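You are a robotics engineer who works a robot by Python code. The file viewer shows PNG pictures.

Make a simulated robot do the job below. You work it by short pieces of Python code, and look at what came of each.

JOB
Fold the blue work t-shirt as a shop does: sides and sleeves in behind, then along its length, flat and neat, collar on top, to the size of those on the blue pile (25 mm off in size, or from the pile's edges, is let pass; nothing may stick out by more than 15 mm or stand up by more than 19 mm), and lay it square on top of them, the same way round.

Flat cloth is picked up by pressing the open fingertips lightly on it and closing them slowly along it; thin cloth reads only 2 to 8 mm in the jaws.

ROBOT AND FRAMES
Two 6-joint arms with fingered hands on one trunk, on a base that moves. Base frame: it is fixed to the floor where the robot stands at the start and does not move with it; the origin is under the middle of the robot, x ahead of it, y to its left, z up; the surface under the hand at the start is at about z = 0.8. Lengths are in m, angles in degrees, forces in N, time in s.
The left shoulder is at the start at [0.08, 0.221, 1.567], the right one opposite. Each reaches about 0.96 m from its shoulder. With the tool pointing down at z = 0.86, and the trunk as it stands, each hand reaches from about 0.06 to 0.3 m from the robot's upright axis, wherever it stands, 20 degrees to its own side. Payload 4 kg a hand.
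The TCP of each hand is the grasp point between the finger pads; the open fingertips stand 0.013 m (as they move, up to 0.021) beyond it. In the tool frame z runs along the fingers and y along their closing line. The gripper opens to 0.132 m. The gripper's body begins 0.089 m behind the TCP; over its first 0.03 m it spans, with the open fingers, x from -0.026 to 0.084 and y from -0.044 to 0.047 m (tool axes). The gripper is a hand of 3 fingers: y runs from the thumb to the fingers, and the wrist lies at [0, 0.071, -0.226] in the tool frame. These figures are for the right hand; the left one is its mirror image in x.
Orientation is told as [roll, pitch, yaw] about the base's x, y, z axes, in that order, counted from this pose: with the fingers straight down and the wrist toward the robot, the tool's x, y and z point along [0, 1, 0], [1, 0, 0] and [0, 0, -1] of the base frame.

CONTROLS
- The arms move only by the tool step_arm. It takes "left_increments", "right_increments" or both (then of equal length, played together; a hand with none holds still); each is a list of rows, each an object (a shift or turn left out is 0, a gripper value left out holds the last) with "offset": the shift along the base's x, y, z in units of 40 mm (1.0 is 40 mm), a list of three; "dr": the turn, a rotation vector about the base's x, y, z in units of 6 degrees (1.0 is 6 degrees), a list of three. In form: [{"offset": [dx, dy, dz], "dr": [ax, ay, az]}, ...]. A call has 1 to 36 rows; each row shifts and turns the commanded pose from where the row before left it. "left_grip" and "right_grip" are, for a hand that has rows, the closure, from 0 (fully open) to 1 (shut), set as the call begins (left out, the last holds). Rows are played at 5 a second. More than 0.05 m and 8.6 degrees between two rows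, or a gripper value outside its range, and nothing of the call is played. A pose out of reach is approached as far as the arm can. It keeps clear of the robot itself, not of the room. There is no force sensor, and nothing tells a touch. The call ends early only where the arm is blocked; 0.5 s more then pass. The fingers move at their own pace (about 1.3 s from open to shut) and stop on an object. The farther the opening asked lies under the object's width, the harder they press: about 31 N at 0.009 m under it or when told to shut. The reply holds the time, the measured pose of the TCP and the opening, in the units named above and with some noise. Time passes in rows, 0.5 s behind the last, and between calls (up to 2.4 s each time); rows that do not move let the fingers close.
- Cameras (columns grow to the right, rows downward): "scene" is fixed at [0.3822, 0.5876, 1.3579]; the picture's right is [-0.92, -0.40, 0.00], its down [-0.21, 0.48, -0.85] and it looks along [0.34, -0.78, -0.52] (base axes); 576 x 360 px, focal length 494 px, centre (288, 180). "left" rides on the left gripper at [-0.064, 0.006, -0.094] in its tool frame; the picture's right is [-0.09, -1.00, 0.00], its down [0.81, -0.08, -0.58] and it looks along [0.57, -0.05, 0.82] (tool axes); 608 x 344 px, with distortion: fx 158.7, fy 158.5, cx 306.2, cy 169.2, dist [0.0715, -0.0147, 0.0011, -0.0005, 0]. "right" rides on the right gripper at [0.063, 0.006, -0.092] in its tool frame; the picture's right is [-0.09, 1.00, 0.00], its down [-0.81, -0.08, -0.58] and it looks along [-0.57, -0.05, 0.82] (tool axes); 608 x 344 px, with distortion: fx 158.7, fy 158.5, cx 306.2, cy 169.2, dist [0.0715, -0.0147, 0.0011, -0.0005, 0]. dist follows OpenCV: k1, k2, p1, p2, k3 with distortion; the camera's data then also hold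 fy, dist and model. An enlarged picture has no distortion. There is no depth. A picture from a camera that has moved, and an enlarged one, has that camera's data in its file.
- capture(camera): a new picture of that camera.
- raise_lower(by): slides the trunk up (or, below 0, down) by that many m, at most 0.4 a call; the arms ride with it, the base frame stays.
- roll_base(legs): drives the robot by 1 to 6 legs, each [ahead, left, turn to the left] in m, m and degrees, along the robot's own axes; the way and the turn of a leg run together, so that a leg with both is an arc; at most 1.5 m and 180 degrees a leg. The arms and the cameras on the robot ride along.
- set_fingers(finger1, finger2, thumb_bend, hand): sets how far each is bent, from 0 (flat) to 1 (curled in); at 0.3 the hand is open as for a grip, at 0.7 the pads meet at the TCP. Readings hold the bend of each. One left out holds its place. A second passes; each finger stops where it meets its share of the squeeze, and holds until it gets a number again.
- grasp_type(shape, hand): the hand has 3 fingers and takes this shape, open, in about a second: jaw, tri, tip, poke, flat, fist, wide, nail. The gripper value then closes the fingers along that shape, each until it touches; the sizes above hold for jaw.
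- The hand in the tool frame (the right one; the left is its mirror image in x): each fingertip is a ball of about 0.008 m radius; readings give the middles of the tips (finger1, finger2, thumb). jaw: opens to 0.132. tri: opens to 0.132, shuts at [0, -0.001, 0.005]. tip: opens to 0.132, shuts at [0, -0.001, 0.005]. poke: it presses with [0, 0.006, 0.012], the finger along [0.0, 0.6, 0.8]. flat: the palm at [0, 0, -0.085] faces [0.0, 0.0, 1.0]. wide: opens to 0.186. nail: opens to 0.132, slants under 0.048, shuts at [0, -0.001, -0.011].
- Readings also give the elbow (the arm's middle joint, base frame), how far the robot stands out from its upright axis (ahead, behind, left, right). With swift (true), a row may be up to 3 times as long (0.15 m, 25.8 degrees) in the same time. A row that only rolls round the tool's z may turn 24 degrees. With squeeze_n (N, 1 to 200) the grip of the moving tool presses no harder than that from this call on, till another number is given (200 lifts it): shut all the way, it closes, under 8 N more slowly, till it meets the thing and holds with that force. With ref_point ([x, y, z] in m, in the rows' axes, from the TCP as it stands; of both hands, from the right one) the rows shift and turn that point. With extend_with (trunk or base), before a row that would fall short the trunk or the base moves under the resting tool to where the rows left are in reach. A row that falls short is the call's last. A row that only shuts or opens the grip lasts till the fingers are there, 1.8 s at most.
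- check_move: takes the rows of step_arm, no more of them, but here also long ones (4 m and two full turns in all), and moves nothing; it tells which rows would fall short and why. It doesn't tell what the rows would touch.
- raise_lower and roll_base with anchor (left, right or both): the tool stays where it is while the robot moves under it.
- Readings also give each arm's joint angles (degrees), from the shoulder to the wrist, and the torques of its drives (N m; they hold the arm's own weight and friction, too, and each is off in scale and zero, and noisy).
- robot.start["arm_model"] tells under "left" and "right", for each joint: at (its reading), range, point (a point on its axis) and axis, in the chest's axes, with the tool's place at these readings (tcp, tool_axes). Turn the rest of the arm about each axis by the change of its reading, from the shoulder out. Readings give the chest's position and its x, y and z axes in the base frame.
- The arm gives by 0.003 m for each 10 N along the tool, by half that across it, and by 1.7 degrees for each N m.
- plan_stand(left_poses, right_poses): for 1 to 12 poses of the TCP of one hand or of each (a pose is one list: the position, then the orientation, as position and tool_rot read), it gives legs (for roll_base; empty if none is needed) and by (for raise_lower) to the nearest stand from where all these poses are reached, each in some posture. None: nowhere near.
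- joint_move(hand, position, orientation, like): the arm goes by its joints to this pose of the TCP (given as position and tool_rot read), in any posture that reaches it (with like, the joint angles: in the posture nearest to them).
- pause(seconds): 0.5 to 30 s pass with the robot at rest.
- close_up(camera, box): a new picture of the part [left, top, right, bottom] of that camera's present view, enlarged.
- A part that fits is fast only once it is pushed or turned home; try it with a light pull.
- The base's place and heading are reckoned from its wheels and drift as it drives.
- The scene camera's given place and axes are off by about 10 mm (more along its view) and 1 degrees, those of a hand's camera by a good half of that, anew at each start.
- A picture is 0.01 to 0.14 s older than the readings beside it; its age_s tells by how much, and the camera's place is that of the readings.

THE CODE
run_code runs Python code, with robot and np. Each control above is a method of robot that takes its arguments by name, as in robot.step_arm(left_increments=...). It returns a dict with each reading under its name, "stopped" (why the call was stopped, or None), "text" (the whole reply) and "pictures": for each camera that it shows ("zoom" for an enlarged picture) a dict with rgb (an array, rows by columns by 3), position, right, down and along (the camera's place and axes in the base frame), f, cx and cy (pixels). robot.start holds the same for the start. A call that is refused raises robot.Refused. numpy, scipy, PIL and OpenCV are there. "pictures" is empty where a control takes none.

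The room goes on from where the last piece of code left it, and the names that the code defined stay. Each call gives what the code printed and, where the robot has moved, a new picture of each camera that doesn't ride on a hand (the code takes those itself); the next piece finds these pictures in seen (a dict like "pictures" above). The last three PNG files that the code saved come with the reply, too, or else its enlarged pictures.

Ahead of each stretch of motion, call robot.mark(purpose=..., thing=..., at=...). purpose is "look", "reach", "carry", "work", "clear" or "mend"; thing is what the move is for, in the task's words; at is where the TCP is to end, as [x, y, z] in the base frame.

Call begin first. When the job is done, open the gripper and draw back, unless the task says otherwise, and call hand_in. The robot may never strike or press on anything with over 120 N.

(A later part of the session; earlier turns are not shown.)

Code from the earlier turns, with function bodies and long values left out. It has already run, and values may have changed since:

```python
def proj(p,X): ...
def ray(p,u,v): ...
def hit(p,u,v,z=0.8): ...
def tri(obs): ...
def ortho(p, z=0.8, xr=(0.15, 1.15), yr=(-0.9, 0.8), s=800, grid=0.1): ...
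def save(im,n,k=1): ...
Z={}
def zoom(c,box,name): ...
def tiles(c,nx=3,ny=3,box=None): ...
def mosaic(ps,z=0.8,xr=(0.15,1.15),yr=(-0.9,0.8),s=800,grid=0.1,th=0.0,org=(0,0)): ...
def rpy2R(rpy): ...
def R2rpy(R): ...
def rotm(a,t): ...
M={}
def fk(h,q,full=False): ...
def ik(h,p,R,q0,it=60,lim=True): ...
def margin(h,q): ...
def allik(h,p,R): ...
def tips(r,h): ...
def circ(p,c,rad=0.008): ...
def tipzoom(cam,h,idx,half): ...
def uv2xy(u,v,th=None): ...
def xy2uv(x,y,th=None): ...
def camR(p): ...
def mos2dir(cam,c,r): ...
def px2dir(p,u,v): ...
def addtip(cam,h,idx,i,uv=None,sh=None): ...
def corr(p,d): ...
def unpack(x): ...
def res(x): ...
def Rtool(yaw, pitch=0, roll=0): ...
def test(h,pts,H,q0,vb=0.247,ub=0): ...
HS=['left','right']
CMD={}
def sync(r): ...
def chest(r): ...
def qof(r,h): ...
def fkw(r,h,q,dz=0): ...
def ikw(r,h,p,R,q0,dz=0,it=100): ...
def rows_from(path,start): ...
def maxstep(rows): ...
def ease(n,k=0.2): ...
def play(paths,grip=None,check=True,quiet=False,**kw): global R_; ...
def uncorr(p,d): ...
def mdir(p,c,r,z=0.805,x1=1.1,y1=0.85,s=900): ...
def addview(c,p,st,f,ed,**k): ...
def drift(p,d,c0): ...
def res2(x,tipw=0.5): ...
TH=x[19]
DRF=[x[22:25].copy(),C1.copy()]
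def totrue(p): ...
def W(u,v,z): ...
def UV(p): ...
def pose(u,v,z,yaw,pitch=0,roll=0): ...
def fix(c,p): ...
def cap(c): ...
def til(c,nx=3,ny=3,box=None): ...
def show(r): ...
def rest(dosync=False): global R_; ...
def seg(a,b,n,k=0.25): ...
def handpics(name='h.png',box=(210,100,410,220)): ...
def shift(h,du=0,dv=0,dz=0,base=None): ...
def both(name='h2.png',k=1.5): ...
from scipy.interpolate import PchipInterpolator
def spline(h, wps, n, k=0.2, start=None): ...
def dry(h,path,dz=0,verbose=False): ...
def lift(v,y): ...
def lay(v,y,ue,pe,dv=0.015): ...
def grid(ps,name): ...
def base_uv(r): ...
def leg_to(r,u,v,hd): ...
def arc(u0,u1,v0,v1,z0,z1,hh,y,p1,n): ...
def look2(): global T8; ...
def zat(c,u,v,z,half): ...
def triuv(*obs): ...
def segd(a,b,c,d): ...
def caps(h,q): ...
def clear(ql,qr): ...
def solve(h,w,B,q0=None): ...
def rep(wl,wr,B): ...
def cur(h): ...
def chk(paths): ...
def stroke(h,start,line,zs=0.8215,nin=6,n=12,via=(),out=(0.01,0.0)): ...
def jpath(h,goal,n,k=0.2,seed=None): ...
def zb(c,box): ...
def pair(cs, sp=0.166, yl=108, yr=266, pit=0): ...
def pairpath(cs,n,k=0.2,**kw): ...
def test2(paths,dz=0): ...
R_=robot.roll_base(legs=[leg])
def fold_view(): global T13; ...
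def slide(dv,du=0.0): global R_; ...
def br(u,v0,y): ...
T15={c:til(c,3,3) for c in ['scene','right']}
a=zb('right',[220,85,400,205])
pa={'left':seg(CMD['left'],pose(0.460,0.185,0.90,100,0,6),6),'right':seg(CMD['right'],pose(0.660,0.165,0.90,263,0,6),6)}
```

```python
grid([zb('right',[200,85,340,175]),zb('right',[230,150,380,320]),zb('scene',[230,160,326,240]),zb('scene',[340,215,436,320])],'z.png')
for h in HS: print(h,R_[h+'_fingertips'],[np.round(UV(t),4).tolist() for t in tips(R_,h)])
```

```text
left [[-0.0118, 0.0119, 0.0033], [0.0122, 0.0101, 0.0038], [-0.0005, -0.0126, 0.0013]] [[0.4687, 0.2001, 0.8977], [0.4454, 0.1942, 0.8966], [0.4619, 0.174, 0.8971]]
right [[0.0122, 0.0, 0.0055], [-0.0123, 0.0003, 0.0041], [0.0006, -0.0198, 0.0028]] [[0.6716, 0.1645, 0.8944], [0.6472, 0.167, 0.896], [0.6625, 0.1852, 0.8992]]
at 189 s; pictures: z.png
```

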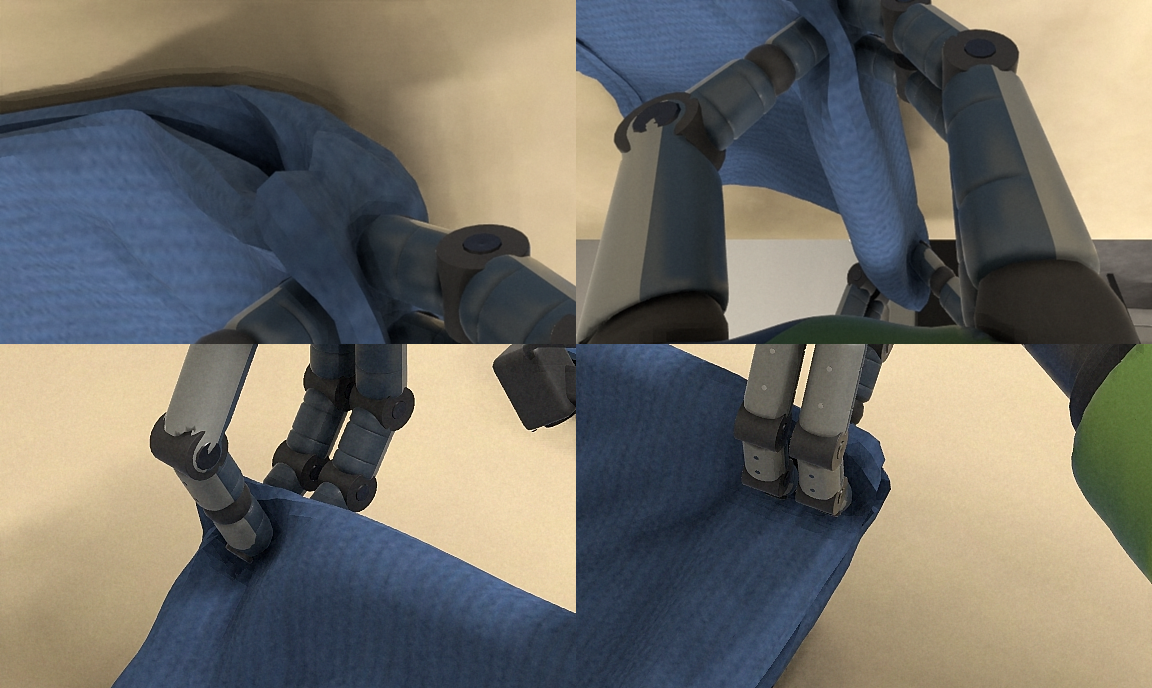

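```python
import inspect
print(DRF)
ps=both('h2.png',2)
p=cap('scene');save(p['rgb'],'sc.png',2)
print(R_['text'])
```

```text
[array([0.003, 0.006, 0.001]), array([0.065, 0.225, 0.   ])]
t: 186.9
left_position: [0.4899, 0.0374, 0.8996]
left_tool_rot: [-0.9, -5.7, 83.1]
left_grip_width: 0.0183
left_shape: jaw
left_bend: [0.69, 0.7, 0.65]
left_fingertips: [[-0.0118, 0.0119, 0.0033], [0.0122, 0.0101, 0.0038], [-0.0005, -0.0126, 0.0013]]
left_joint angles: [-52.5, 10.6, 0.0, 86.9, 25.8, -74.7, 128.2]
left_joint torques: [0.3, 18.36, -0.2, 6.82, 0.49, 0.18, -0.12]
left_elbow: [0.257, 0.339, 1.125]
right_position: [0.6753, -0.0411, 0.9]
right_tool_rot: [-0.7, 5.9, -114.1]
right_grip_width: 0.009
right_shape: jaw
right_bend: [0.73, 0.73, 0.62]
right_fingertips: [[0.0122, 0.0, 0.0055], [-0.0123, 0.0003, 0.0041], [0.0006, -0.0198, 0.0028]]
right_joint angles: [19.3, 6.8, 0.0, 89.5, 45.2, -87.8, 101.8]
right_joint torques: [-1.38, 6.02, -1.89, 4.59, 0.71, 0.33, 0.08]
right_elbow: [0.304, -0.043, 1.119]
left joints allow a turn about the tool's z of: [70.0, -30.0]
right joints allow a turn about the tool's z of: [60.0, -40.0]
trunk travel left (down, up): [-0.739, 0.101]
robot x, y, heading: [0.1215, 0.1915, 4.9]
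stands out: [0.6, 0.29, 0.32, 0.43]
chest position: [0.1276, 0.1891, 1.4864]
chest axes: [[0.996, 0.0898, -0.0018], [-0.0898, 0.996, 0.0009], [0.0019, -0.0008, 1.0]]
at 189 s; pictures: h2.png, sc.png
```

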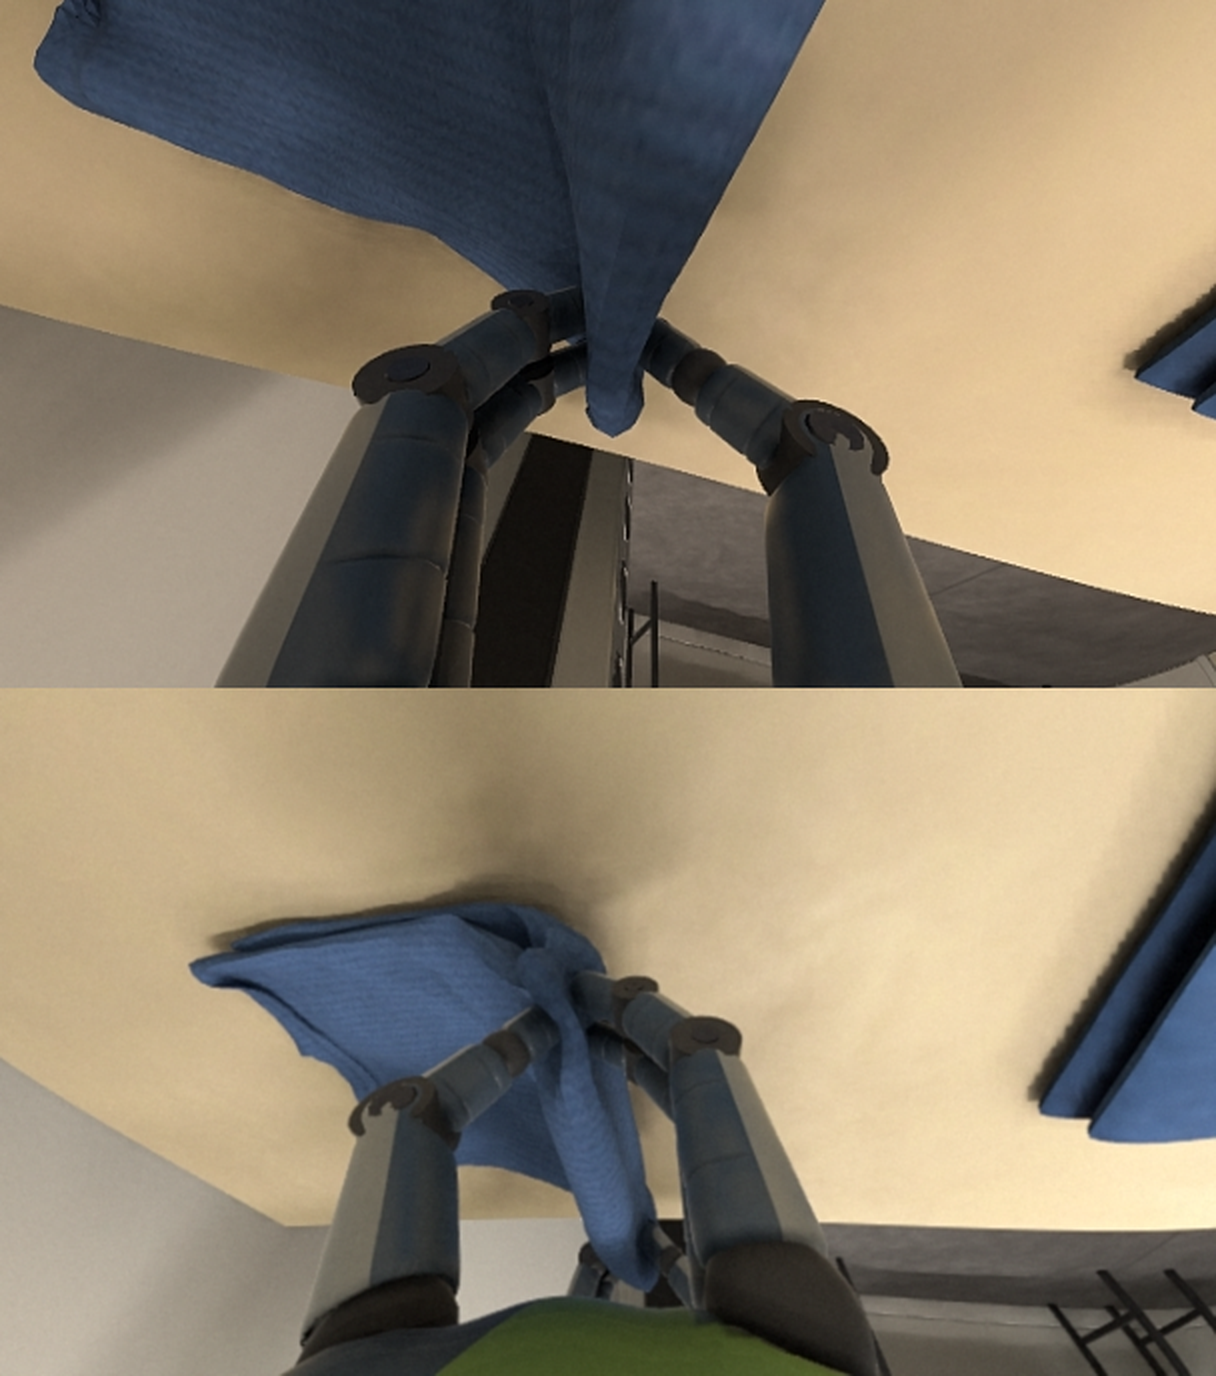

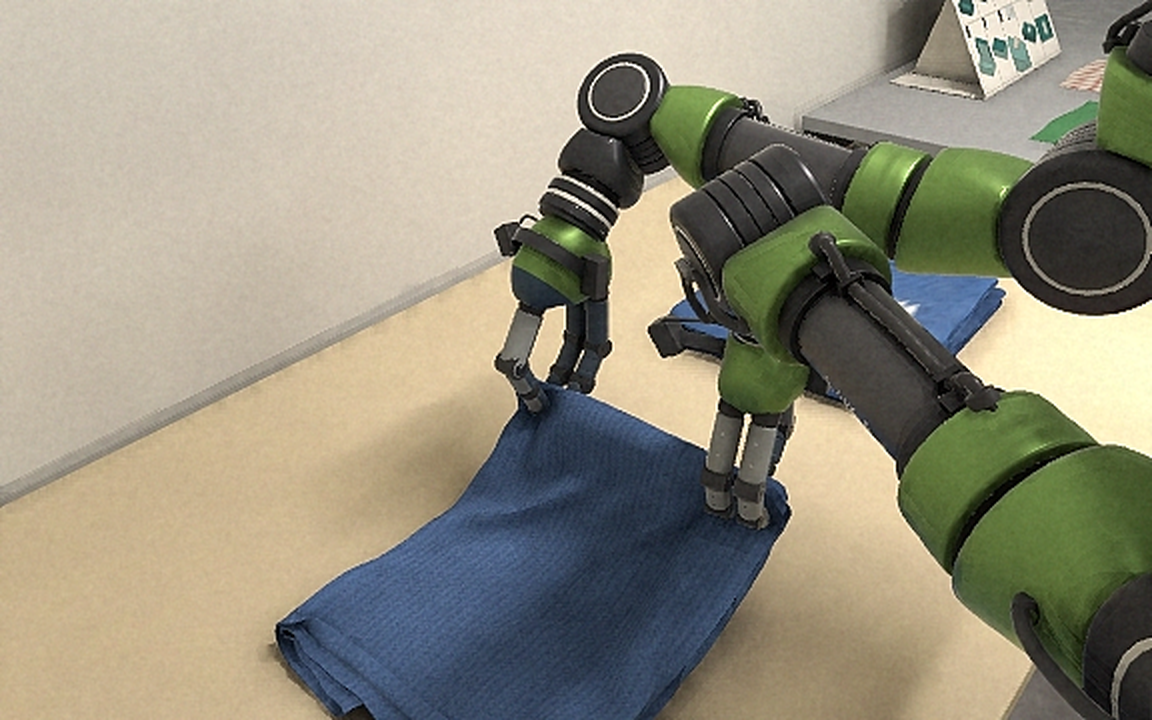

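```python
a=zb('right',[220,90,360,180]);b=zb('right',[230,200,380,310]);c=zb('scene',[230,170,330,230]);d=zb('left',[240,120,380,230])
grid([a,b,c,d],'g.png')
```

```text
at 189 s; pictures: g.png
```

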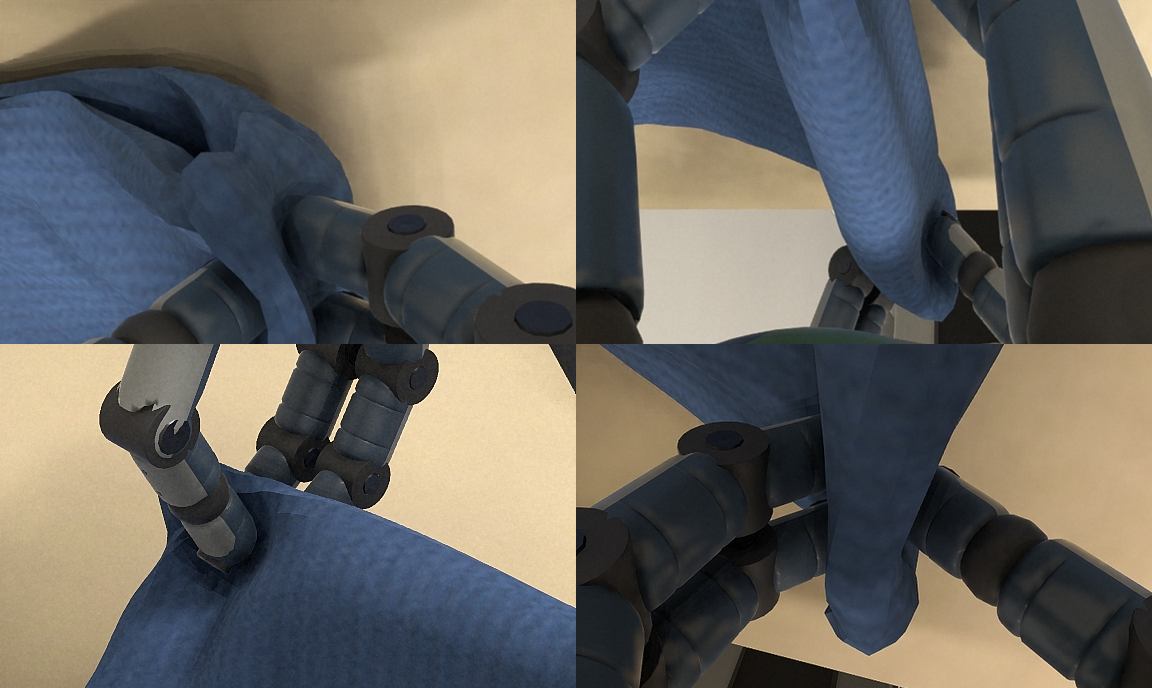

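```python
for h in HS: print(h,[ (np.round(m,0)) for m in M[h].get('range',[])] if 'range' in M[h] else M[h].keys())
print(base_uv(R_))
def P2(u,v,z,a,ro,sp=0.2,yl=100,yr=263,dvr=-0.01):
    L,R=pair([(u,v,z,a,ro)],sp=sp,yl=yl,yr=yr);R=list(R[0]);R[1]+=dvr
    return L[0],tuple(R)
for w in [(0.56,0.26,1.09,0,0),(0.56,0.30,1.09,0,0),(0.56,0.22,1.09,0,0)]:
    rep(*P2(*w),(0.062,0.225,22,1.486))
print()
for B in [(0.12,-0.45,22,1.585),(0.12,-0.42,22,1.585),(0.12,-0.40,22,1.585)]:
    for w in [(0.635,-0.50,1.19,-4,0),(0.632,-0.44,1.15,-4,0),(0.62,-0.30,1.03,-4,-8),(0.605,-0.125,0.865,-4,-15)]:
        rep(*P2(*w),B)
    print()
```

```text
left dict_keys(['at', 'rng', 'pt', 'ax', 'tcp', 'Rt'])
right dict_keys(['at', 'rng', 'pt', 'ax', 'tcp', 'Rt'])
[ 0.062  0.225 21.946]
(0.062, 0.225, 22, 1.486) L [ -40.   14.  115.   36. -104.  135.] 0.0 R [   5.   19.  108.   37. -105.  131.] 0.0 clr 0.027 elb [0.17 0.14] [ 0.23 -0.24]
(0.062, 0.225, 22, 1.486) L [ -35.   12.  117.   39. -107.  132.] 0.0 R [   1.   20.  105.   35. -102.  133.] 0.0 clr 0.041 elb [0.17 0.15] [ 0.24 -0.22]
(0.062, 0.225, 22, 1.486) L [ -45.   16.  112.   33. -101.  138.] 0.0 R [  10.   17.  110.   40. -108.  128.] 0.0 clr 0.012 elb [0.17 0.12] [ 0.22 -0.25]

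(0.12, -0.45, 22, 1.585) L [-51.  20. 106.  29. -96. 143.] 0.0 R [  16.   19.  107.   43. -112.  121.] 0.0 clr -0.017 elb [0.18 0.09] [ 0.23 -0.26]
(0.12, -0.45, 22, 1.585) L [-44.  14. 108.  32. -95. 136.] 0.0 R [   8.   18.  102.   39. -103.  122.] 0.0 clr 0.01 elb [0.17 0.13] [ 0.22 -0.24]
(0.12, -0.45, 22, 1.585) L [-21.   2. 100.  47. -90. 109.] 0.0 R [-11.  23.  75.  26. -79. 125.] 0.0 clr 0.064 elb [0.12 0.2 ] [ 0.25 -0.19]
(0.12, -0.45, 22, 1.585) L [  7.  14.  54.  51. -91.  66.] 0.0 R [-27.  39.  30.  13. -49. 137.] 0.091 clr 0.071 elb [0.2  0.24] [ 0.31 -0.1 ]

(0.12, -0.42, 22, 1.585) L [-54.  22. 103.  27. -94. 145.] 0.0 R [  19.   19.  108.   44. -114.  119.] 0.0 clr -0.029 elb [0.18 0.08] [ 0.22 -0.27]
(0.12, -0.42, 22, 1.585) L [-47.  15. 106.  30. -93. 139.] 0.0 R [  12.   17.  103.   40. -105.  120.] 0.0 clr -0.002 elb [0.17 0.12] [ 0.22 -0.25]
(0.12, -0.42, 22, 1.585) L [-25.   2. 100.  46. -87. 112.] 0.0 R [ -8.  20.  79.  27. -81. 123.] 0.0 clr 0.064 elb [0.12 0.2 ] [ 0.24 -0.2 ]
(0.12, -0.42, 22, 1.585) L [  3.  11.  57.  52. -89.  69.] 0.0 R [-25.  38.  30.  15. -49. 134.] 0.073 clr 0.064 elb [0.19 0.23] [ 0.31 -0.11]

(0.12, -0.4, 22, 1.585) L [-56.  24. 100.  26. -92. 146.] 0.0 R [  22.   19.  108.   45. -115.  118.] 0.004 clr -0.037 elb [0.18 0.07] [ 0.22 -0.28]
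(0.12, -0.4, 22, 1.585) L [-50.  17. 104.  29. -91. 140.] 0.0 R [  14.   16.  104.   41. -107.  118.] 0.0 clr -0.01 elb [0.17 0.11] [ 0.21 -0.26]
(0.12, -0.4, 22, 1.585) L [-28.   2. 100.  45. -85. 114.] 0.0 R [ -6.  18.  82.  27. -83. 122.] 0.0 clr 0.064 elb [0.12 0.2 ] [ 0.23 -0.2 ]
(0.12, -0.4, 22, 1.585) L [  1.  10.  60.  53. -87.  71.] 0.0 R [-24.  37.  30.  16. -48. 132.] 0.062 clr 0.061 elb [0.18 0.22] [ 0.31 -0.12]
at 189 s; pictures: none, as the robot has not moved
```

```python
print(M['left']['rng'],M['right']['rng'])
def P2(u,v,z,a,ro,sp=0.2,yl=103,yr=266,dvr=-0.01):
    L,R=pair([(u,v,z,a,ro)],sp=sp,yl=yl,yr=yr);R=list(R[0]);R[1]+=dvr
    return L[0],tuple(R)
for B in [(0.12,-0.47,22,1.585),(0.12,-0.50,22,1.585),(0.10,-0.47,15,1.585),(0.12,-0.42,10,1.585),(0.12,-0.36,0,1.585)]:
    for w in [(0.635,-0.50,1.19,-4,0),(0.635,-0.50,1.17,-4,-5),(0.632,-0.44,1.15,-4,-10),(0.62,-0.30,1.03,-4,-20)]:
        rep(*P2(*w),B)
    for H in (1.5,1.42):
        rep(*P2(0.605,-0.125,0.865,-4,-30),B[:3]+(H,))
    print()
```

```text
[[-107.  107.]
 [ -66.  124.]
 [   2.  147.]
 [-164.  164.]
 [-115.  115.]
 [-172.  172.]] [[-107.  107.]
 [ -66.  124.]
 [   2.  147.]
 [-164.  164.]
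 [-115.  115.]
 [-172.  172.]]
(0.12, -0.47, 22, 1.585) L [-49.  19. 108.  28. -96. 145.] 0.0 R [  13.   20.  106.   43. -112.  121.] 0.0 clr -0.008 elb [0.18 0.1 ] [ 0.24 -0.26]
(0.12, -0.47, 22, 1.585) L [-47.  16. 108.  33. -91. 142.] 0.0 R [  11.   20.  104.   37. -111.  119.] 0.0 clr -0.009 elb [0.17 0.12] [ 0.23 -0.25]
(0.12, -0.47, 22, 1.585) L [-37.  10. 111.  42. -91. 135.] 0.0 R [   1.   21.   98.   29. -106.  122.] 0.0 clr 0.016 elb [0.16 0.16] [ 0.25 -0.22]
(0.12, -0.47, 22, 1.585) L [-12.   2.  96.  59. -92. 105.] 0.0 R [-16.  30.  64.  16. -82. 128.] 0.0 clr 0.066 elb [0.13 0.21] [ 0.29 -0.16]
(0.12, -0.47, 22, 1.5) L [  14.   16.   59.   62. -107.   76.] 0.0 R [-31.  46.  30.   5. -68. 142.] 0.097 clr 0.07 elb [0.21 0.26] [ 0.33 -0.07]
(0.12, -0.47, 22, 1.42) L [  14.   13.   77.   67. -113.   90.] 0.0 R [-31.  50.  32.   6. -71. 141.] 0.054 clr 0.056 elb [0.19 0.25] [ 0.34 -0.06]

(0.12, -0.5, 22, 1.585) L [-45.  17. 111.  30. -98. 143.] 0.0 R [  10.   21.  105.   42. -110.  123.] 0.0 clr 0.004 elb [0.18 0.12] [ 0.24 -0.25]
(0.12, -0.5, 22, 1.585) L [-43.  14. 110.  35. -93. 140.] 0.0 R [   7.   21.  102.   36. -109.  121.] 0.0 clr 0.004 elb [0.17 0.13] [ 0.24 -0.24]
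(0.12, -0.5, 22, 1.585) L [-33.   9. 112.  44. -93. 133.] 0.0 R [  -2.   23.   96.   28. -104.  124.] 0.0 clr 0.027 elb [0.15 0.17] [ 0.26 -0.21]
(0.12, -0.5, 22, 1.585) L [ -8.   3.  95.  60. -95. 103.] 0.0 R [-19.  34.  57.  15. -79. 129.] 0.0 clr 0.066 elb [0.13 0.21] [ 0.31 -0.14]
(0.12, -0.5, 22, 1.5) L [  17.   20.   53.   61. -108.   73.] 0.0 R [-32.  47.  30.   5. -68. 143.] 0.117 clr 0.073 elb [0.23 0.27] [ 0.33 -0.06]
(0.12, -0.5, 22, 1.42) L [  17.   16.   73.   66. -115.   88.] 0.003 R [-32.  52.  30.   5. -73. 144.] 0.082 clr 0.062 elb [0.21 0.26] [ 0.34 -0.05]

(0.1, -0.47, 15, 1.585) L [-42.  18. 110.  28. -96. 145.] 0.0 R [   5.   26.   96.   42. -108.  119.] 0.0 clr -0.003 elb [0.19 0.12] [ 0.27 -0.24]
(0.1, -0.47, 15, 1.585) L [-40.  15. 109.  33. -91. 143.] 0.0 R [   3.   26.   94.   36. -108.  117.] 0.0 clr -0.002 elb [0.18 0.14] [ 0.27 -0.23]
(0.1, -0.47, 15, 1.585) L [-30.   8. 112.  42. -91. 135.] 0.0 R [  -6.   28.   88.   29. -103.  120.] 0.0 clr 0.022 elb [0.16 0.17] [ 0.28 -0.2 ]
(0.1, -0.47, 15, 1.585) L [ -5.   1.  97.  59. -92. 105.] 0.0 R [-22.  40.  46.  16. -75. 125.] 0.0 clr 0.066 elb [0.12 0.22] [ 0.33 -0.12]
(0.1, -0.47, 15, 1.5) L [  22.   15.   61.   62. -108.   76.] 0.0 R [-36.  47.  31.   5. -69. 140.] 0.128 clr 0.069 elb [0.2  0.27] [ 0.32 -0.04]
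(0.1, -0.47, 15, 1.42) L [  22.   12.   79.   67. -114.   90.] 0.0 R [-36.  52.  30.   6. -74. 141.] 0.097 clr 0.063 elb [0.18 0.26] [ 0.33 -0.03]

(0.12, -0.42, 10, 1.585) L [-45.  16. 112.  23. -94. 151.] 0.0 R [   4.   25.   98.   43. -111.  117.] 0.0 clr -0.018 elb [0.18 0.12] [ 0.27 -0.24]
(0.12, -0.42, 10, 1.585) L [-43.  13. 112.  28. -88. 149.] 0.0 R [   2.   25.   96.   37. -111.  115.] 0.0 clr -0.018 elb [0.16 0.14] [ 0.27 -0.23]
(0.12, -0.42, 10, 1.585) L [-33.   5. 116.  37. -87. 141.] 0.0 R [  -7.   26.   91.   30. -106.  118.] 0.0 clr 0.008 elb [0.14 0.18] [ 0.27 -0.2 ]
(0.12, -0.42, 10, 1.585) L [ -6.  -6. 105.  58. -87. 109.] 0.0 R [-24.  34.  57.  17. -80. 123.] 0.0 clr 0.066 elb [0.07 0.22] [ 0.3  -0.12]
(0.12, -0.42, 10, 1.5) L [  25.    5.   75.   64. -107.   80.] 0.0 R [-39.  46.  30.   6. -68. 138.] 0.104 clr 0.065 elb [0.14 0.25] [ 0.3  -0.03]
(0.12, -0.42, 10, 1.42) L [  25.    2.   91.   69. -113.   94.] 0.0 R [-39.  51.  30.   6. -74. 138.] 0.068 clr 0.054 elb [0.12 0.24] [ 0.32 -0.02]

(0.12, -0.36, 0, 1.585) L [-44.  17. 111.  19. -92. 157.] 0.0 R [  -1.   30.   90.   44. -112.  111.] 0.0 clr -0.033 elb [0.18 0.12] [ 0.3  -0.22]
(0.12, -0.36, 0, 1.585) L [-42.  13. 112.  23. -85. 156.] 0.0 R [  -3.   29.   88.   38. -111.  109.] 0.0 clr -0.031 elb [0.16 0.14] [ 0.29 -0.21]
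(0.12, -0.36, 0, 1.585) L [-33.   4. 118.  32. -83. 148.] 0.0 R [ -11.   29.   85.   31. -106.  112.] 0.0 clr -0.005 elb [0.13 0.19] [ 0.29 -0.18]
(0.12, -0.36, 0, 1.585) L [ -5. -12. 110.  57. -79. 113.] 0.0 R [-29.  36.  53.  18. -80. 118.] 0.0 clr 0.066 elb [0.03 0.22] [ 0.3 -0.1]
(0.12, -0.36, 0, 1.5) L [  32.   -5.   85.   65. -105.   82.] 0.0 R [-45.  46.  30.   6. -69. 134.] 0.099 clr 0.059 elb [0.08 0.22] [ 0.28 -0.01]
(0.12, -0.36, 0, 1.42) L [  32.   -7.  101.   69. -111.   95.] 0.0 R [-45.  51.  30.   7. -74. 134.] 0.063 clr 0.049 elb [0.07 0.22] [0.3 0. ]
at 189 s; pictures: none, as the robot has not moved
```

```python
for vb in (-0.30,-0.25,-0.20):
    for H in (1.585,1.53,1.48):
        B=(0.12,vb,22,H)
        rep(*P2(0.618,-0.27,1.0,-4,-15),B)
        rep(*P2(0.605,-0.125,0.865,-4,-30),B)
    print()
for H in (1.40,1.35,1.3):
    for ro in (0,-10):
        rep(*P2(0.605,-0.125,0.865,-4,ro),(0.12,-0.46,22,H))
        rep(*P2(0.605,-0.125,0.865,-4,ro),(0.12,-0.48,32,H))
rep(*P2(0.635,-0.50,1.19,-4,0),(0.12,-0.48,32,1.585))
```

```text
(0.12, -0.3, 22, 1.585) L [-35.   2.  92.  50. -72. 115.] 0.0 R [ -2.  16.  81.  23. -87. 114.] 0.0 clr 0.059 elb [0.12 0.19] [ 0.21 -0.22]
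(0.12, -0.3, 22, 1.585) L [ -6.  10.  52.  70. -84.  71.] 0.0 R [-21.  36.  30.   7. -59. 130.] 0.042 clr 0.057 elb [0.18 0.21] [ 0.31 -0.13]
(0.12, -0.3, 22, 1.53) L [-35.   3. 101.  48. -78. 122.] 0.0 R [ -2.  16.  89.  23. -95. 118.] 0.0 clr 0.041 elb [0.12 0.19] [ 0.22 -0.22]
(0.12, -0.3, 22, 1.53) L [ -6.   5.  69.  69. -88.  83.] 0.0 R [-21.  54.   2.  10. -46. 127.] 0.009 clr 0.082 elb [0.14 0.21] [ 0.38 -0.1 ]
(0.12, -0.3, 22, 1.48) L [-35.   4. 108.  47. -83. 129.] 0.0 R [  -2.   18.   95.   23. -102.  121.] 0.0 clr 0.026 elb [0.13 0.18] [ 0.23 -0.22]
(0.12, -0.3, 22, 1.48) L [ -6.   2.  81.  69. -91.  91.] 0.0 R [-21.  38.  40.   8. -71. 131.] 0.0 clr 0.066 elb [0.13 0.22] [ 0.32 -0.13]

(0.12, -0.25, 22, 1.585) L [-42.   4.  90.  48. -67. 120.] 0.0 R [  4.  13.  85.  24. -90. 110.] 0.0 clr 0.045 elb [0.13 0.18] [ 0.19 -0.23]
(0.12, -0.25, 22, 1.585) L [-14.   8.  54.  73. -78.  74.] 0.0 R [-17.  48.   2.  11. -44. 122.] 0.019 clr 0.06 elb [0.16 0.2 ] [ 0.36 -0.13]
(0.12, -0.25, 22, 1.53) L [-42.   5.  99.  46. -73. 127.] 0.0 R [  4.  14.  93.  24. -98. 113.] 0.0 clr 0.024 elb [0.13 0.18] [ 0.2  -0.23]
(0.12, -0.25, 22, 1.53) L [-14.   3.  71.  71. -82.  85.] 0.0 R [-17.  33.  39.   9. -66. 126.] 0.0 clr 0.066 elb [0.13 0.21] [ 0.3  -0.15]
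(0.12, -0.25, 22, 1.48) L [-42.   6. 105.  44. -79. 133.] 0.0 R [   4.   16.   99.   25. -105.  116.] 0.0 clr 0.008 elb [0.13 0.17] [ 0.21 -0.23]
(0.12, -0.25, 22, 1.48) L [-14.   1.  83.  70. -85.  94.] 0.0 R [-17.  29.  55.   8. -78. 128.] 0.0 clr 0.066 elb [0.12 0.21] [ 0.28 -0.16]

(0.12, -0.2, 22, 1.585) L [-48.   7.  86.  46. -62. 124.] 0.0 R [ 10.  11.  88.  24. -93. 104.] 0.0 clr 0.03 elb [0.13 0.16] [ 0.18 -0.24]
(0.12, -0.2, 22, 1.585) L [-21.   7.  55.  76. -71.  76.] 0.0 R [-13.  34.  27.  10. -56. 120.] 0.0 clr 0.066 elb [0.16 0.19] [ 0.31 -0.17]
(0.12, -0.2, 22, 1.53) L [-48.   8.  95.  43. -68. 131.] 0.0 R [  10.   12.   96.   25. -101.  108.] 0.0 clr 0.007 elb [0.13 0.16] [ 0.19 -0.24]
(0.12, -0.2, 22, 1.53) L [-21.   2.  72.  72. -75.  88.] 0.0 R [-13.  26.  52.   9. -72. 123.] 0.0 clr 0.066 elb [0.13 0.2 ] [ 0.27 -0.18]
(0.12, -0.2, 22, 1.48) L [-48.   9. 102.  41. -74. 137.] 0.0 R [  10.   14.  102.   26. -108.  112.] 0.0 clr -0.012 elb [0.14 0.15] [ 0.2  -0.24]
(0.12, -0.2, 22, 1.48) L [-21.   0.  83.  70. -78.  97.] 0.0 R [-13.  23.  64.   8. -82. 124.] 0.0 clr 0.066 elb [0.11 0.21] [ 0.25 -0.18]

(0.12, -0.46, 22, 1.4) L [   1.    5.  102.   42. -107.   96.] 0.0 R [-24.  40.  48.  31. -62. 127.] 0.0 clr 0.066 elb [0.14 0.22] [ 0.32 -0.11]
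(0.12, -0.48, 32, 1.4) L [  -8.   12.   93.   42. -106.   94.] 0.0 R [-15.  34.  59.  29. -65. 131.] 0.0 clr 0.066 elb [0.19 0.21] [ 0.31 -0.16]
(0.12, -0.46, 22, 1.4) L [   6.    7.   97.   52. -109.   96.] 0.0 R [-26.  49.  34.  22. -62. 131.] 0.0 clr 0.066 elb [0.16 0.23] [ 0.35 -0.09]
(0.12, -0.48, 32, 1.4) L [  -4.   14.   87.   51. -108.   94.] 0.0 R [-17.  41.  49.  21. -67. 135.] 0.0 clr 0.066 elb [0.2  0.21] [ 0.34 -0.14]
(0.12, -0.46, 22, 1.35) L [   1.    7.  108.   44. -113.  102.] 0.0 R [-24.  39.  58.  29. -69. 132.] 0.0 clr 0.066 elb [0.16 0.22] [ 0.32 -0.11]
(0.12, -0.48, 32, 1.35) L [  -8.   13.   99.   43. -112.  100.] 0.0 R [-15.  34.  67.  28. -72. 135.] 0.0 clr 0.066 elb [0.2 0.2] [ 0.31 -0.16]
(0.12, -0.46, 22, 1.35) L [   6.    8.  103.   54. -114.  103.] 0.0 R [-26.  46.  47.  21. -71. 135.] 0.0 clr 0.066 elb [0.17 0.23] [ 0.34 -0.09]
(0.12, -0.48, 32, 1.35) L [  -4.   15.   94.   53. -113.  100.] 0.0 R [-17.  40.  58.  20. -76. 138.] 0.0 clr 0.066 elb [0.21 0.21] [ 0.33 -0.14]
(0.12, -0.46, 22, 1.3) L [   1.   10.  113.   47. -115.  109.] 0.024 R [-23.  40.  65.  28. -76. 136.] 0.0 clr 0.058 elb [0.18 0.22] [ 0.32 -0.11]
(0.12, -0.48, 32, 1.3) L [  -8.   16.  104.   46. -115.  106.] 0.016 R [-15.  36.  73.  27. -79. 139.] 0.0 clr 0.06 elb [0.21 0.2 ] [ 0.32 -0.16]
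(0.12, -0.46, 22, 1.3) L [   6.   11.  109.   58. -115.  110.] 0.025 R [-26.  47.  55.  20. -79. 138.] 0.0 clr 0.058 elb [0.18 0.23] [ 0.34 -0.09]
(0.12, -0.48, 32, 1.3) L [  -4.   18.   99.   56. -115.  107.] 0.017 R [-17.  41.  65.  19. -83. 141.] 0.0 clr 0.06 elb [0.22 0.21] [ 0.34 -0.14]
(0.12, -0.48, 32, 1.585) L [-55.  23. 102.  30. -96. 141.] 0.0 R [  25.   16.  112.   44. -115.  121.] 0.0 clr -0.014 elb [0.18 0.07] [ 0.2  -0.28]
at 189 s; pictures: none, as the robot has not moved
```

```python
print([k for k in Z.keys()])
p=robot.start['pictures']['scene'];save(p['rgb'],'s0.png',2)
a=zb('scene',[300,80,576,252]);save(a['rgb'],'s1.png',2)
```

```text
['zs_pile', 'zr_pile', 'zl_collar', 'zs_pile2', 'card', 'zs', 'zl', 'zr']
at 189 s; pictures: s0.png, s1.png
```

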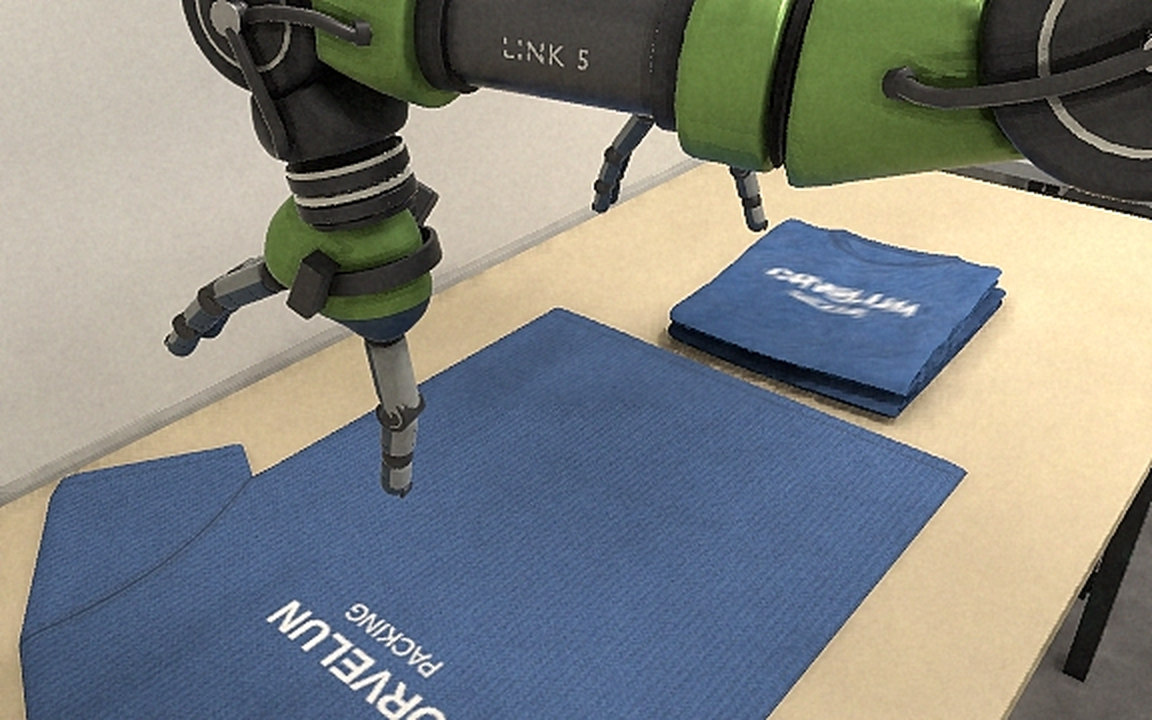

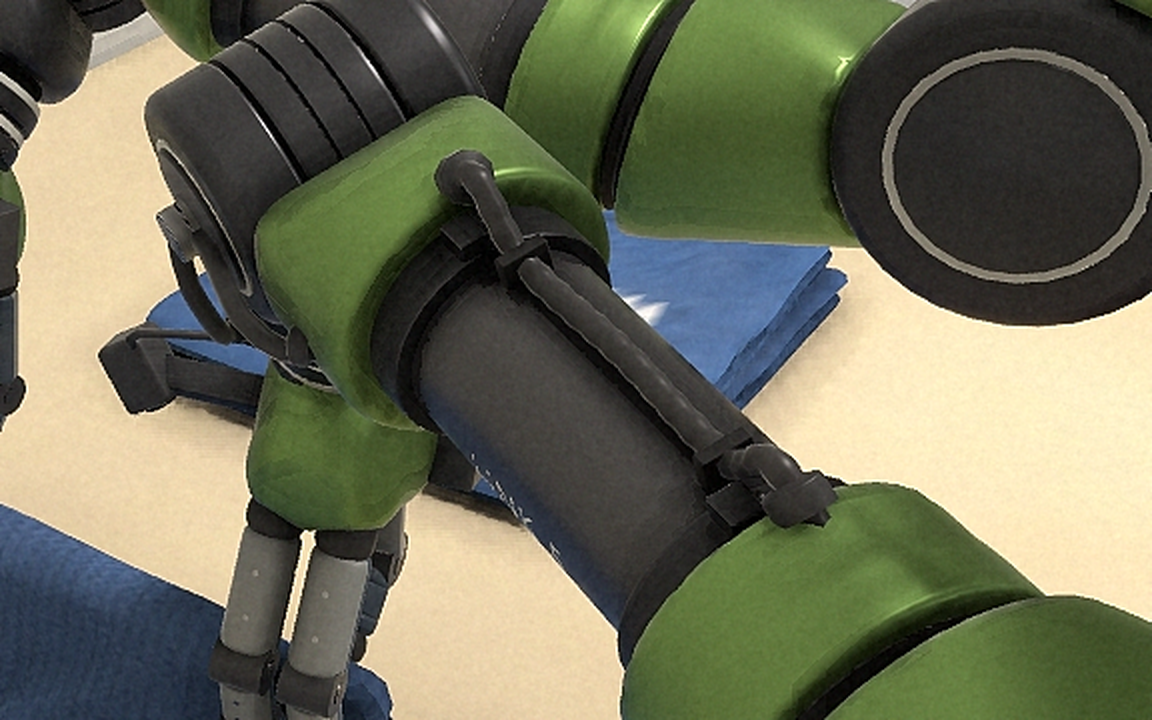

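```python
p=cap('scene')
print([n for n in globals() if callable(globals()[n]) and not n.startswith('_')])
def onz(p,x,y,z):
    d=ray(p,x,y) if 'ray' in globals() else None
    return d
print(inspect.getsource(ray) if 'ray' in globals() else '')
print(robot.start['text'])
```

```text
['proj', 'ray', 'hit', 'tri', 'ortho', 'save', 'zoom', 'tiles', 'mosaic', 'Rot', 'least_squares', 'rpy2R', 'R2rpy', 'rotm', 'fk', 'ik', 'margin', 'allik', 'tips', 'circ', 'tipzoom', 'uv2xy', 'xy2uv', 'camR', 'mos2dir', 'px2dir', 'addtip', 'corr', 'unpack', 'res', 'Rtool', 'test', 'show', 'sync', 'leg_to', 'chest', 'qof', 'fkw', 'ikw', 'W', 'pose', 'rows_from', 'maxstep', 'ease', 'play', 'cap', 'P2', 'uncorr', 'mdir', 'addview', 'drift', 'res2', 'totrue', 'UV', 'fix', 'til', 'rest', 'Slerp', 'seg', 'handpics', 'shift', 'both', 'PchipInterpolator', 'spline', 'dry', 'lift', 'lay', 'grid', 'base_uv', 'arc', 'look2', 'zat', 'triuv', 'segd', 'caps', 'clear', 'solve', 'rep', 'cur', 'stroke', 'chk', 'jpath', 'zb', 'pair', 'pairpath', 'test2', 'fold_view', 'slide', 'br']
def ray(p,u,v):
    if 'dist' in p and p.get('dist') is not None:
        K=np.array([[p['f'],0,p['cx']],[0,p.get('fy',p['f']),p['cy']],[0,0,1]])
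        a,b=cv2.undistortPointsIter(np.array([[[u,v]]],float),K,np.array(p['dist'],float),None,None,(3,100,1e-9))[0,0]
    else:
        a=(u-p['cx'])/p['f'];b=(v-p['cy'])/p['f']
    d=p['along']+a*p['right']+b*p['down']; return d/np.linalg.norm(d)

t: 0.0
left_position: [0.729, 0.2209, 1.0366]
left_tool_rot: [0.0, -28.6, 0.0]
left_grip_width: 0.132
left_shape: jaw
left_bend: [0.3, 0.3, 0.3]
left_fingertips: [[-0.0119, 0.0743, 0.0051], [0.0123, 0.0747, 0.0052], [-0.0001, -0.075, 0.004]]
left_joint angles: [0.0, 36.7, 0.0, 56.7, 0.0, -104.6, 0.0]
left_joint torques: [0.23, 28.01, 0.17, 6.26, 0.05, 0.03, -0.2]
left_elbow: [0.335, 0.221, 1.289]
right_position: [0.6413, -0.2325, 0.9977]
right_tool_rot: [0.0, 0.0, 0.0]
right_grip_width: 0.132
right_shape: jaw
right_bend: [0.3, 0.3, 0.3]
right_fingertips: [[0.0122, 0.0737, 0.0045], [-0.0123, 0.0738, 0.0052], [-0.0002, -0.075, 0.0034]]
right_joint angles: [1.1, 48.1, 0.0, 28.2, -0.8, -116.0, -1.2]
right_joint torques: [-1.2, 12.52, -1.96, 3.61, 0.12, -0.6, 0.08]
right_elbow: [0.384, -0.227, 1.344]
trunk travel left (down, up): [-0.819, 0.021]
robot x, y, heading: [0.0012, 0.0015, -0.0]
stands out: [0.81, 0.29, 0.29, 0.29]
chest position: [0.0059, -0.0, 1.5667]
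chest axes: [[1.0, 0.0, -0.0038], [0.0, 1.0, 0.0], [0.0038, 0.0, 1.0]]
at 189 s; pictures: none, as the robot has not moved
```

```python
p=cap('scene')
for nm,(x,y,z) in {'legfoot':(538,338,0),'end1':(470,86,0.802),'end2':(575,108,0.802),'edge':(575,235,0.802),'edge2':(497,358,0.802)}.items():
    X=hit(p,x,y,z);print(nm,np.round(xy2uv(X[0],X[1]),3))
p0=robot.start['pictures']
save(np.vstack([p0[c]['rgb'] for c in HS]),'h0.png',2)
```

```text
legfoot [ 0.313 -0.747]
end1 [ 0.715 -0.787]
end2 [ 0.419 -0.801]
edge [ 0.263 -0.187]
edge2 [0.269 0.167]
at 189 s; pictures: h0.png
```

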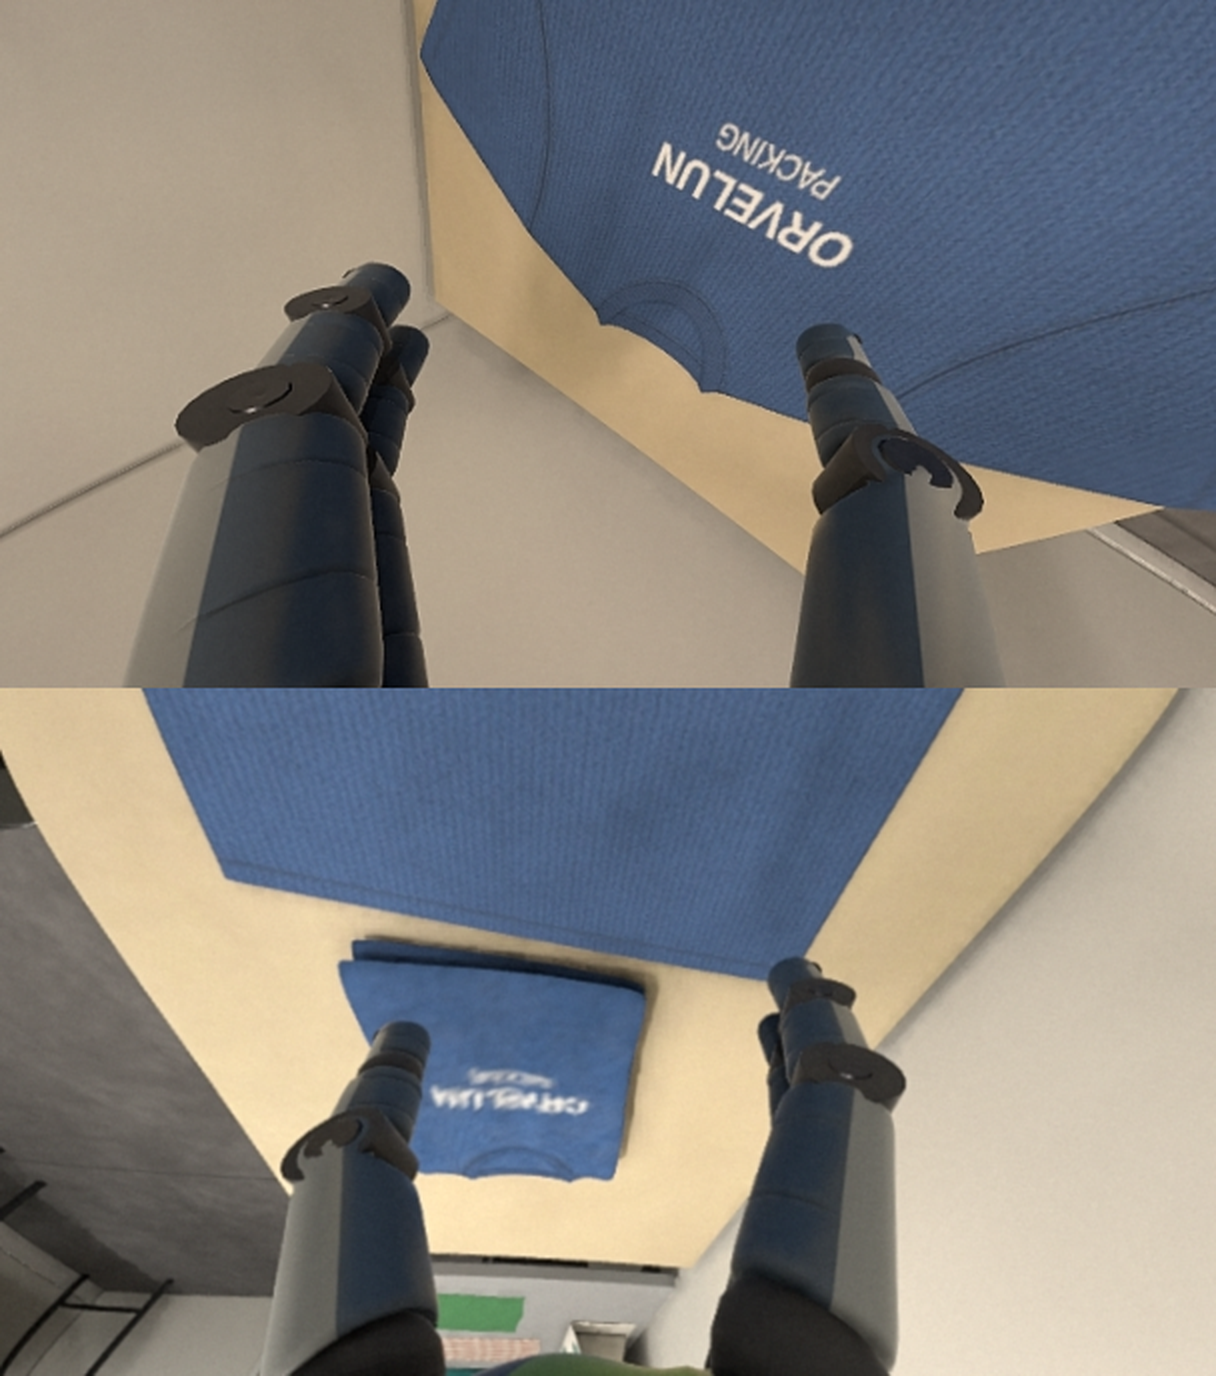

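```python
def pp(cs,n,k=0.2,sp=0.2,yl=103,yr=266,dvr=-0.01):
    # rows (u,v,z,axis angle,roll) of the pinch line's middle; right TCP sits dvr beside its pinch
    A=np.array(cs,float)
    d=np.r_[0,np.cumsum(np.linalg.norm(np.diff(A[:,:3],axis=0),axis=1)+0.002*np.abs(np.diff(A[:,3:],axis=0)).max(1))];d/=d[-1]
    f=PchipInterpolator(d,A,axis=0);out={'left':[],'right':[]}
    for s in (ease(n,k) if k else (np.arange(n)+1)/n):
        l,r=P2(*f(s),sp=sp,yl=yl,yr=yr,dvr=dvr);out['left'].append(pose(*l));out['right'].append(pose(*r))
    return out
print(P2(0.56,0.18,0.9,3,6),[np.round(UV(CMD[h][0]),4) for h in HS])
for vv in (0.185,0.205):
    pa=pp([(0.56,0.18,0.9,3,6),(0.57,0.21,1.0,0,3),(0.587,vv,1.086,-4.3,0)],14)
    test2(pa);chk(pa)
```

```text
((np.float64(0.4601370465245427), np.float64(0.18523359562429437), 0.9, 100, 0, 6), (np.float64(0.6598629534754574), np.float64(0.1647664043757056), 0.9, 263, 0, 6)) [array([0.46 , 0.185, 0.9  ]), array([0.66 , 0.165, 0.9  ])]
left min [-52.  10.  87.  26. -94. 128.] max [-48.  20. 105.  28. -75. 144.] end [-49.  20. 105.  27. -94. 144.] step 3.0 (np.float64(0.018), np.float64(1.03))
right min [  13.    8.   89.   42. -112.  102.] max [ 19.  21. 104.  45. -88. 119.] end [  15.   21.  104.   43. -112.  119.] step 2.6 (np.float64(0.0186), np.float64(1.03))
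clear -0.013
every row is in reach

left min [-52.  10.  86.  26. -95. 128.] max [-47.  19. 107.  29. -75. 143.] end [-47.  19. 107.  29. -95. 143.] step 2.9 (np.float64(0.0177), np.float64(1.05))
right min [  12.    8.   89.   42. -110.  102.] max [ 19.  21. 103.  45. -88. 120.] end [  12.   21.  103.   42. -110.  120.] step 2.3 (np.float64(0.0183), np.float64(1.05))
clear -0.005
every row is in reach
at 189 s; pictures: scene
```

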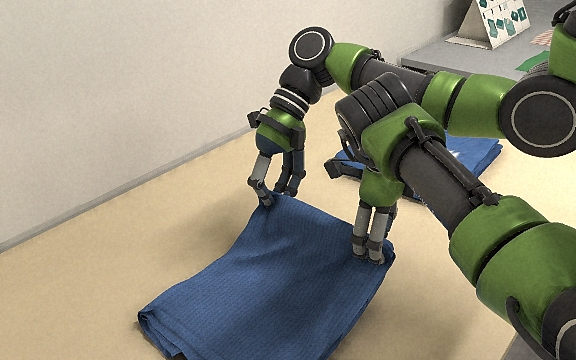

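```python
def which(ql,qr):
    o=[(round(segd(a,b,c,d)-r1-r2,3),i,j) for i,(a,b,r1) in enumerate(caps('left',ql)) for j,(c,d,r2) in enumerate(caps('right',qr))]
    return sorted(o)[:3]
print(which(qof(R_,'left'),qof(R_,'right')))
for yl,yr in ((103,266),(95,266),(103,258),(103,274),(110,266)):
  for ro in (0,5):
    B=(0.11,-0.43,22,1.585);l,r=P2(0.633,-0.47,1.185,-4.3,ro,yl=yl,yr=yr)
    ql,_=solve('left',l,B);qr,_=solve('right',r,B);print(yl,yr,ro,which(ql,qr),np.round(qr))
for hd in (22,15,30):
    B=(0.11,-0.43,hd,1.585);l,r=P2(0.633,-0.47,1.185,-4.3,0)
    ql,_=solve('left',l,B);qr,_=solve('right',r,B);print(hd,which(ql,qr),np.round(qr))
for ub in (0.05,0.08,0.13):
    B=(ub,-0.43,22,1.585);l,r=P2(0.633,-0.47,1.185,-4.3,0)
    ql,_=solve('left',l,B);qr,_=solve('right',r,B);print(ub,which(ql,qr),np.round(qr))
```

```text
[(np.float64(0.04), 3, 1), (np.float64(0.041), 2, 1), (np.float64(0.061), 1, 1)]
103 266 0 [(np.float64(-0.014), 3, 1), (np.float64(0.006), 4, 1), (np.float64(0.015), 5, 1)] [  14.   21.  104.   43. -112.  119.]
103 266 5 [(np.float64(-0.012), 3, 1), (np.float64(0.009), 4, 1), (np.float64(0.016), 5, 1)] [  17.   20.  104.   49. -110.  118.]
95 266 0 [(np.float64(-0.014), 3, 1), (np.float64(0.006), 4, 1), (np.float64(0.015), 5, 1)] [  14.   21.  104.   43. -112.  119.]
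95 266 5 [(np.float64(-0.012), 3, 1), (np.float64(0.009), 4, 1), (np.float64(0.016), 5, 1)] [  17.   20.  104.   49. -110.  118.]
103 258 0 [(np.float64(-0.014), 3, 1), (np.float64(0.005), 4, 1), (np.float64(0.014), 5, 1)] [  14.   19.  106.   41. -108.  125.]
103 258 5 [(np.float64(-0.013), 3, 1), (np.float64(0.008), 4, 1), (np.float64(0.014), 5, 1)] [  17.   19.  106.   46. -106.  124.]
103 274 0 [(np.float64(-0.013), 3, 1), (np.float64(0.006), 4, 1), (np.float64(0.015), 5, 1)] [  15.   22.  102.   46. -115.  113.]
103 274 5 [(np.float64(-0.012), 3, 1), (np.float64(0.008), 4, 1), (np.float64(0.015), 5, 1)] [  17.   21.  102.   51. -114.  112.]
110 266 0 [(np.float64(-0.014), 3, 1), (np.float64(0.006), 4, 1), (np.float64(0.015), 5, 1)] [  14.   21.  104.   43. -112.  119.]
110 266 5 [(np.float64(-0.012), 3, 1), (np.float64(0.009), 4, 1), (np.float64(0.016), 5, 1)] [  17.   20.  104.   49. -110.  118.]
22 [(np.float64(-0.014), 3, 1), (np.float64(0.006), 4, 1), (np.float64(0.015), 5, 1)] [  14.   21.  104.   43. -112.  119.]
15 [(np.float64(-0.007), 3, 1), (np.float64(0.014), 4, 1), (np.float64(0.021), 5, 1)] [   6.   24.   99.   42. -109.  118.]
30 [(np.float64(-0.022), 3, 1), (np.float64(-0.005), 4, 1), (np.float64(0.007), 5, 1)] [  25.   17.  109.   45. -115.  118.]
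0.05 [(np.float64(-0.014), 3, 1), (np.float64(0.011), 4, 1), (np.float64(0.013), 5, 1)] [  15.   29.   91.   42. -109.  115.]
0.08 [(np.float64(-0.014), 3, 1), (np.float64(0.008), 4, 1), (np.float64(0.013), 5, 1)] [  15.   25.   98.   43. -110.  117.]
0.13 [(np.float64(-0.012), 3, 1), (np.float64(0.006), 4, 1), (np.float64(0.017), 5, 1)] [  14.   18.  108.   44. -113.  120.]
at 189 s; pictures: none, as the robot has not moved
```

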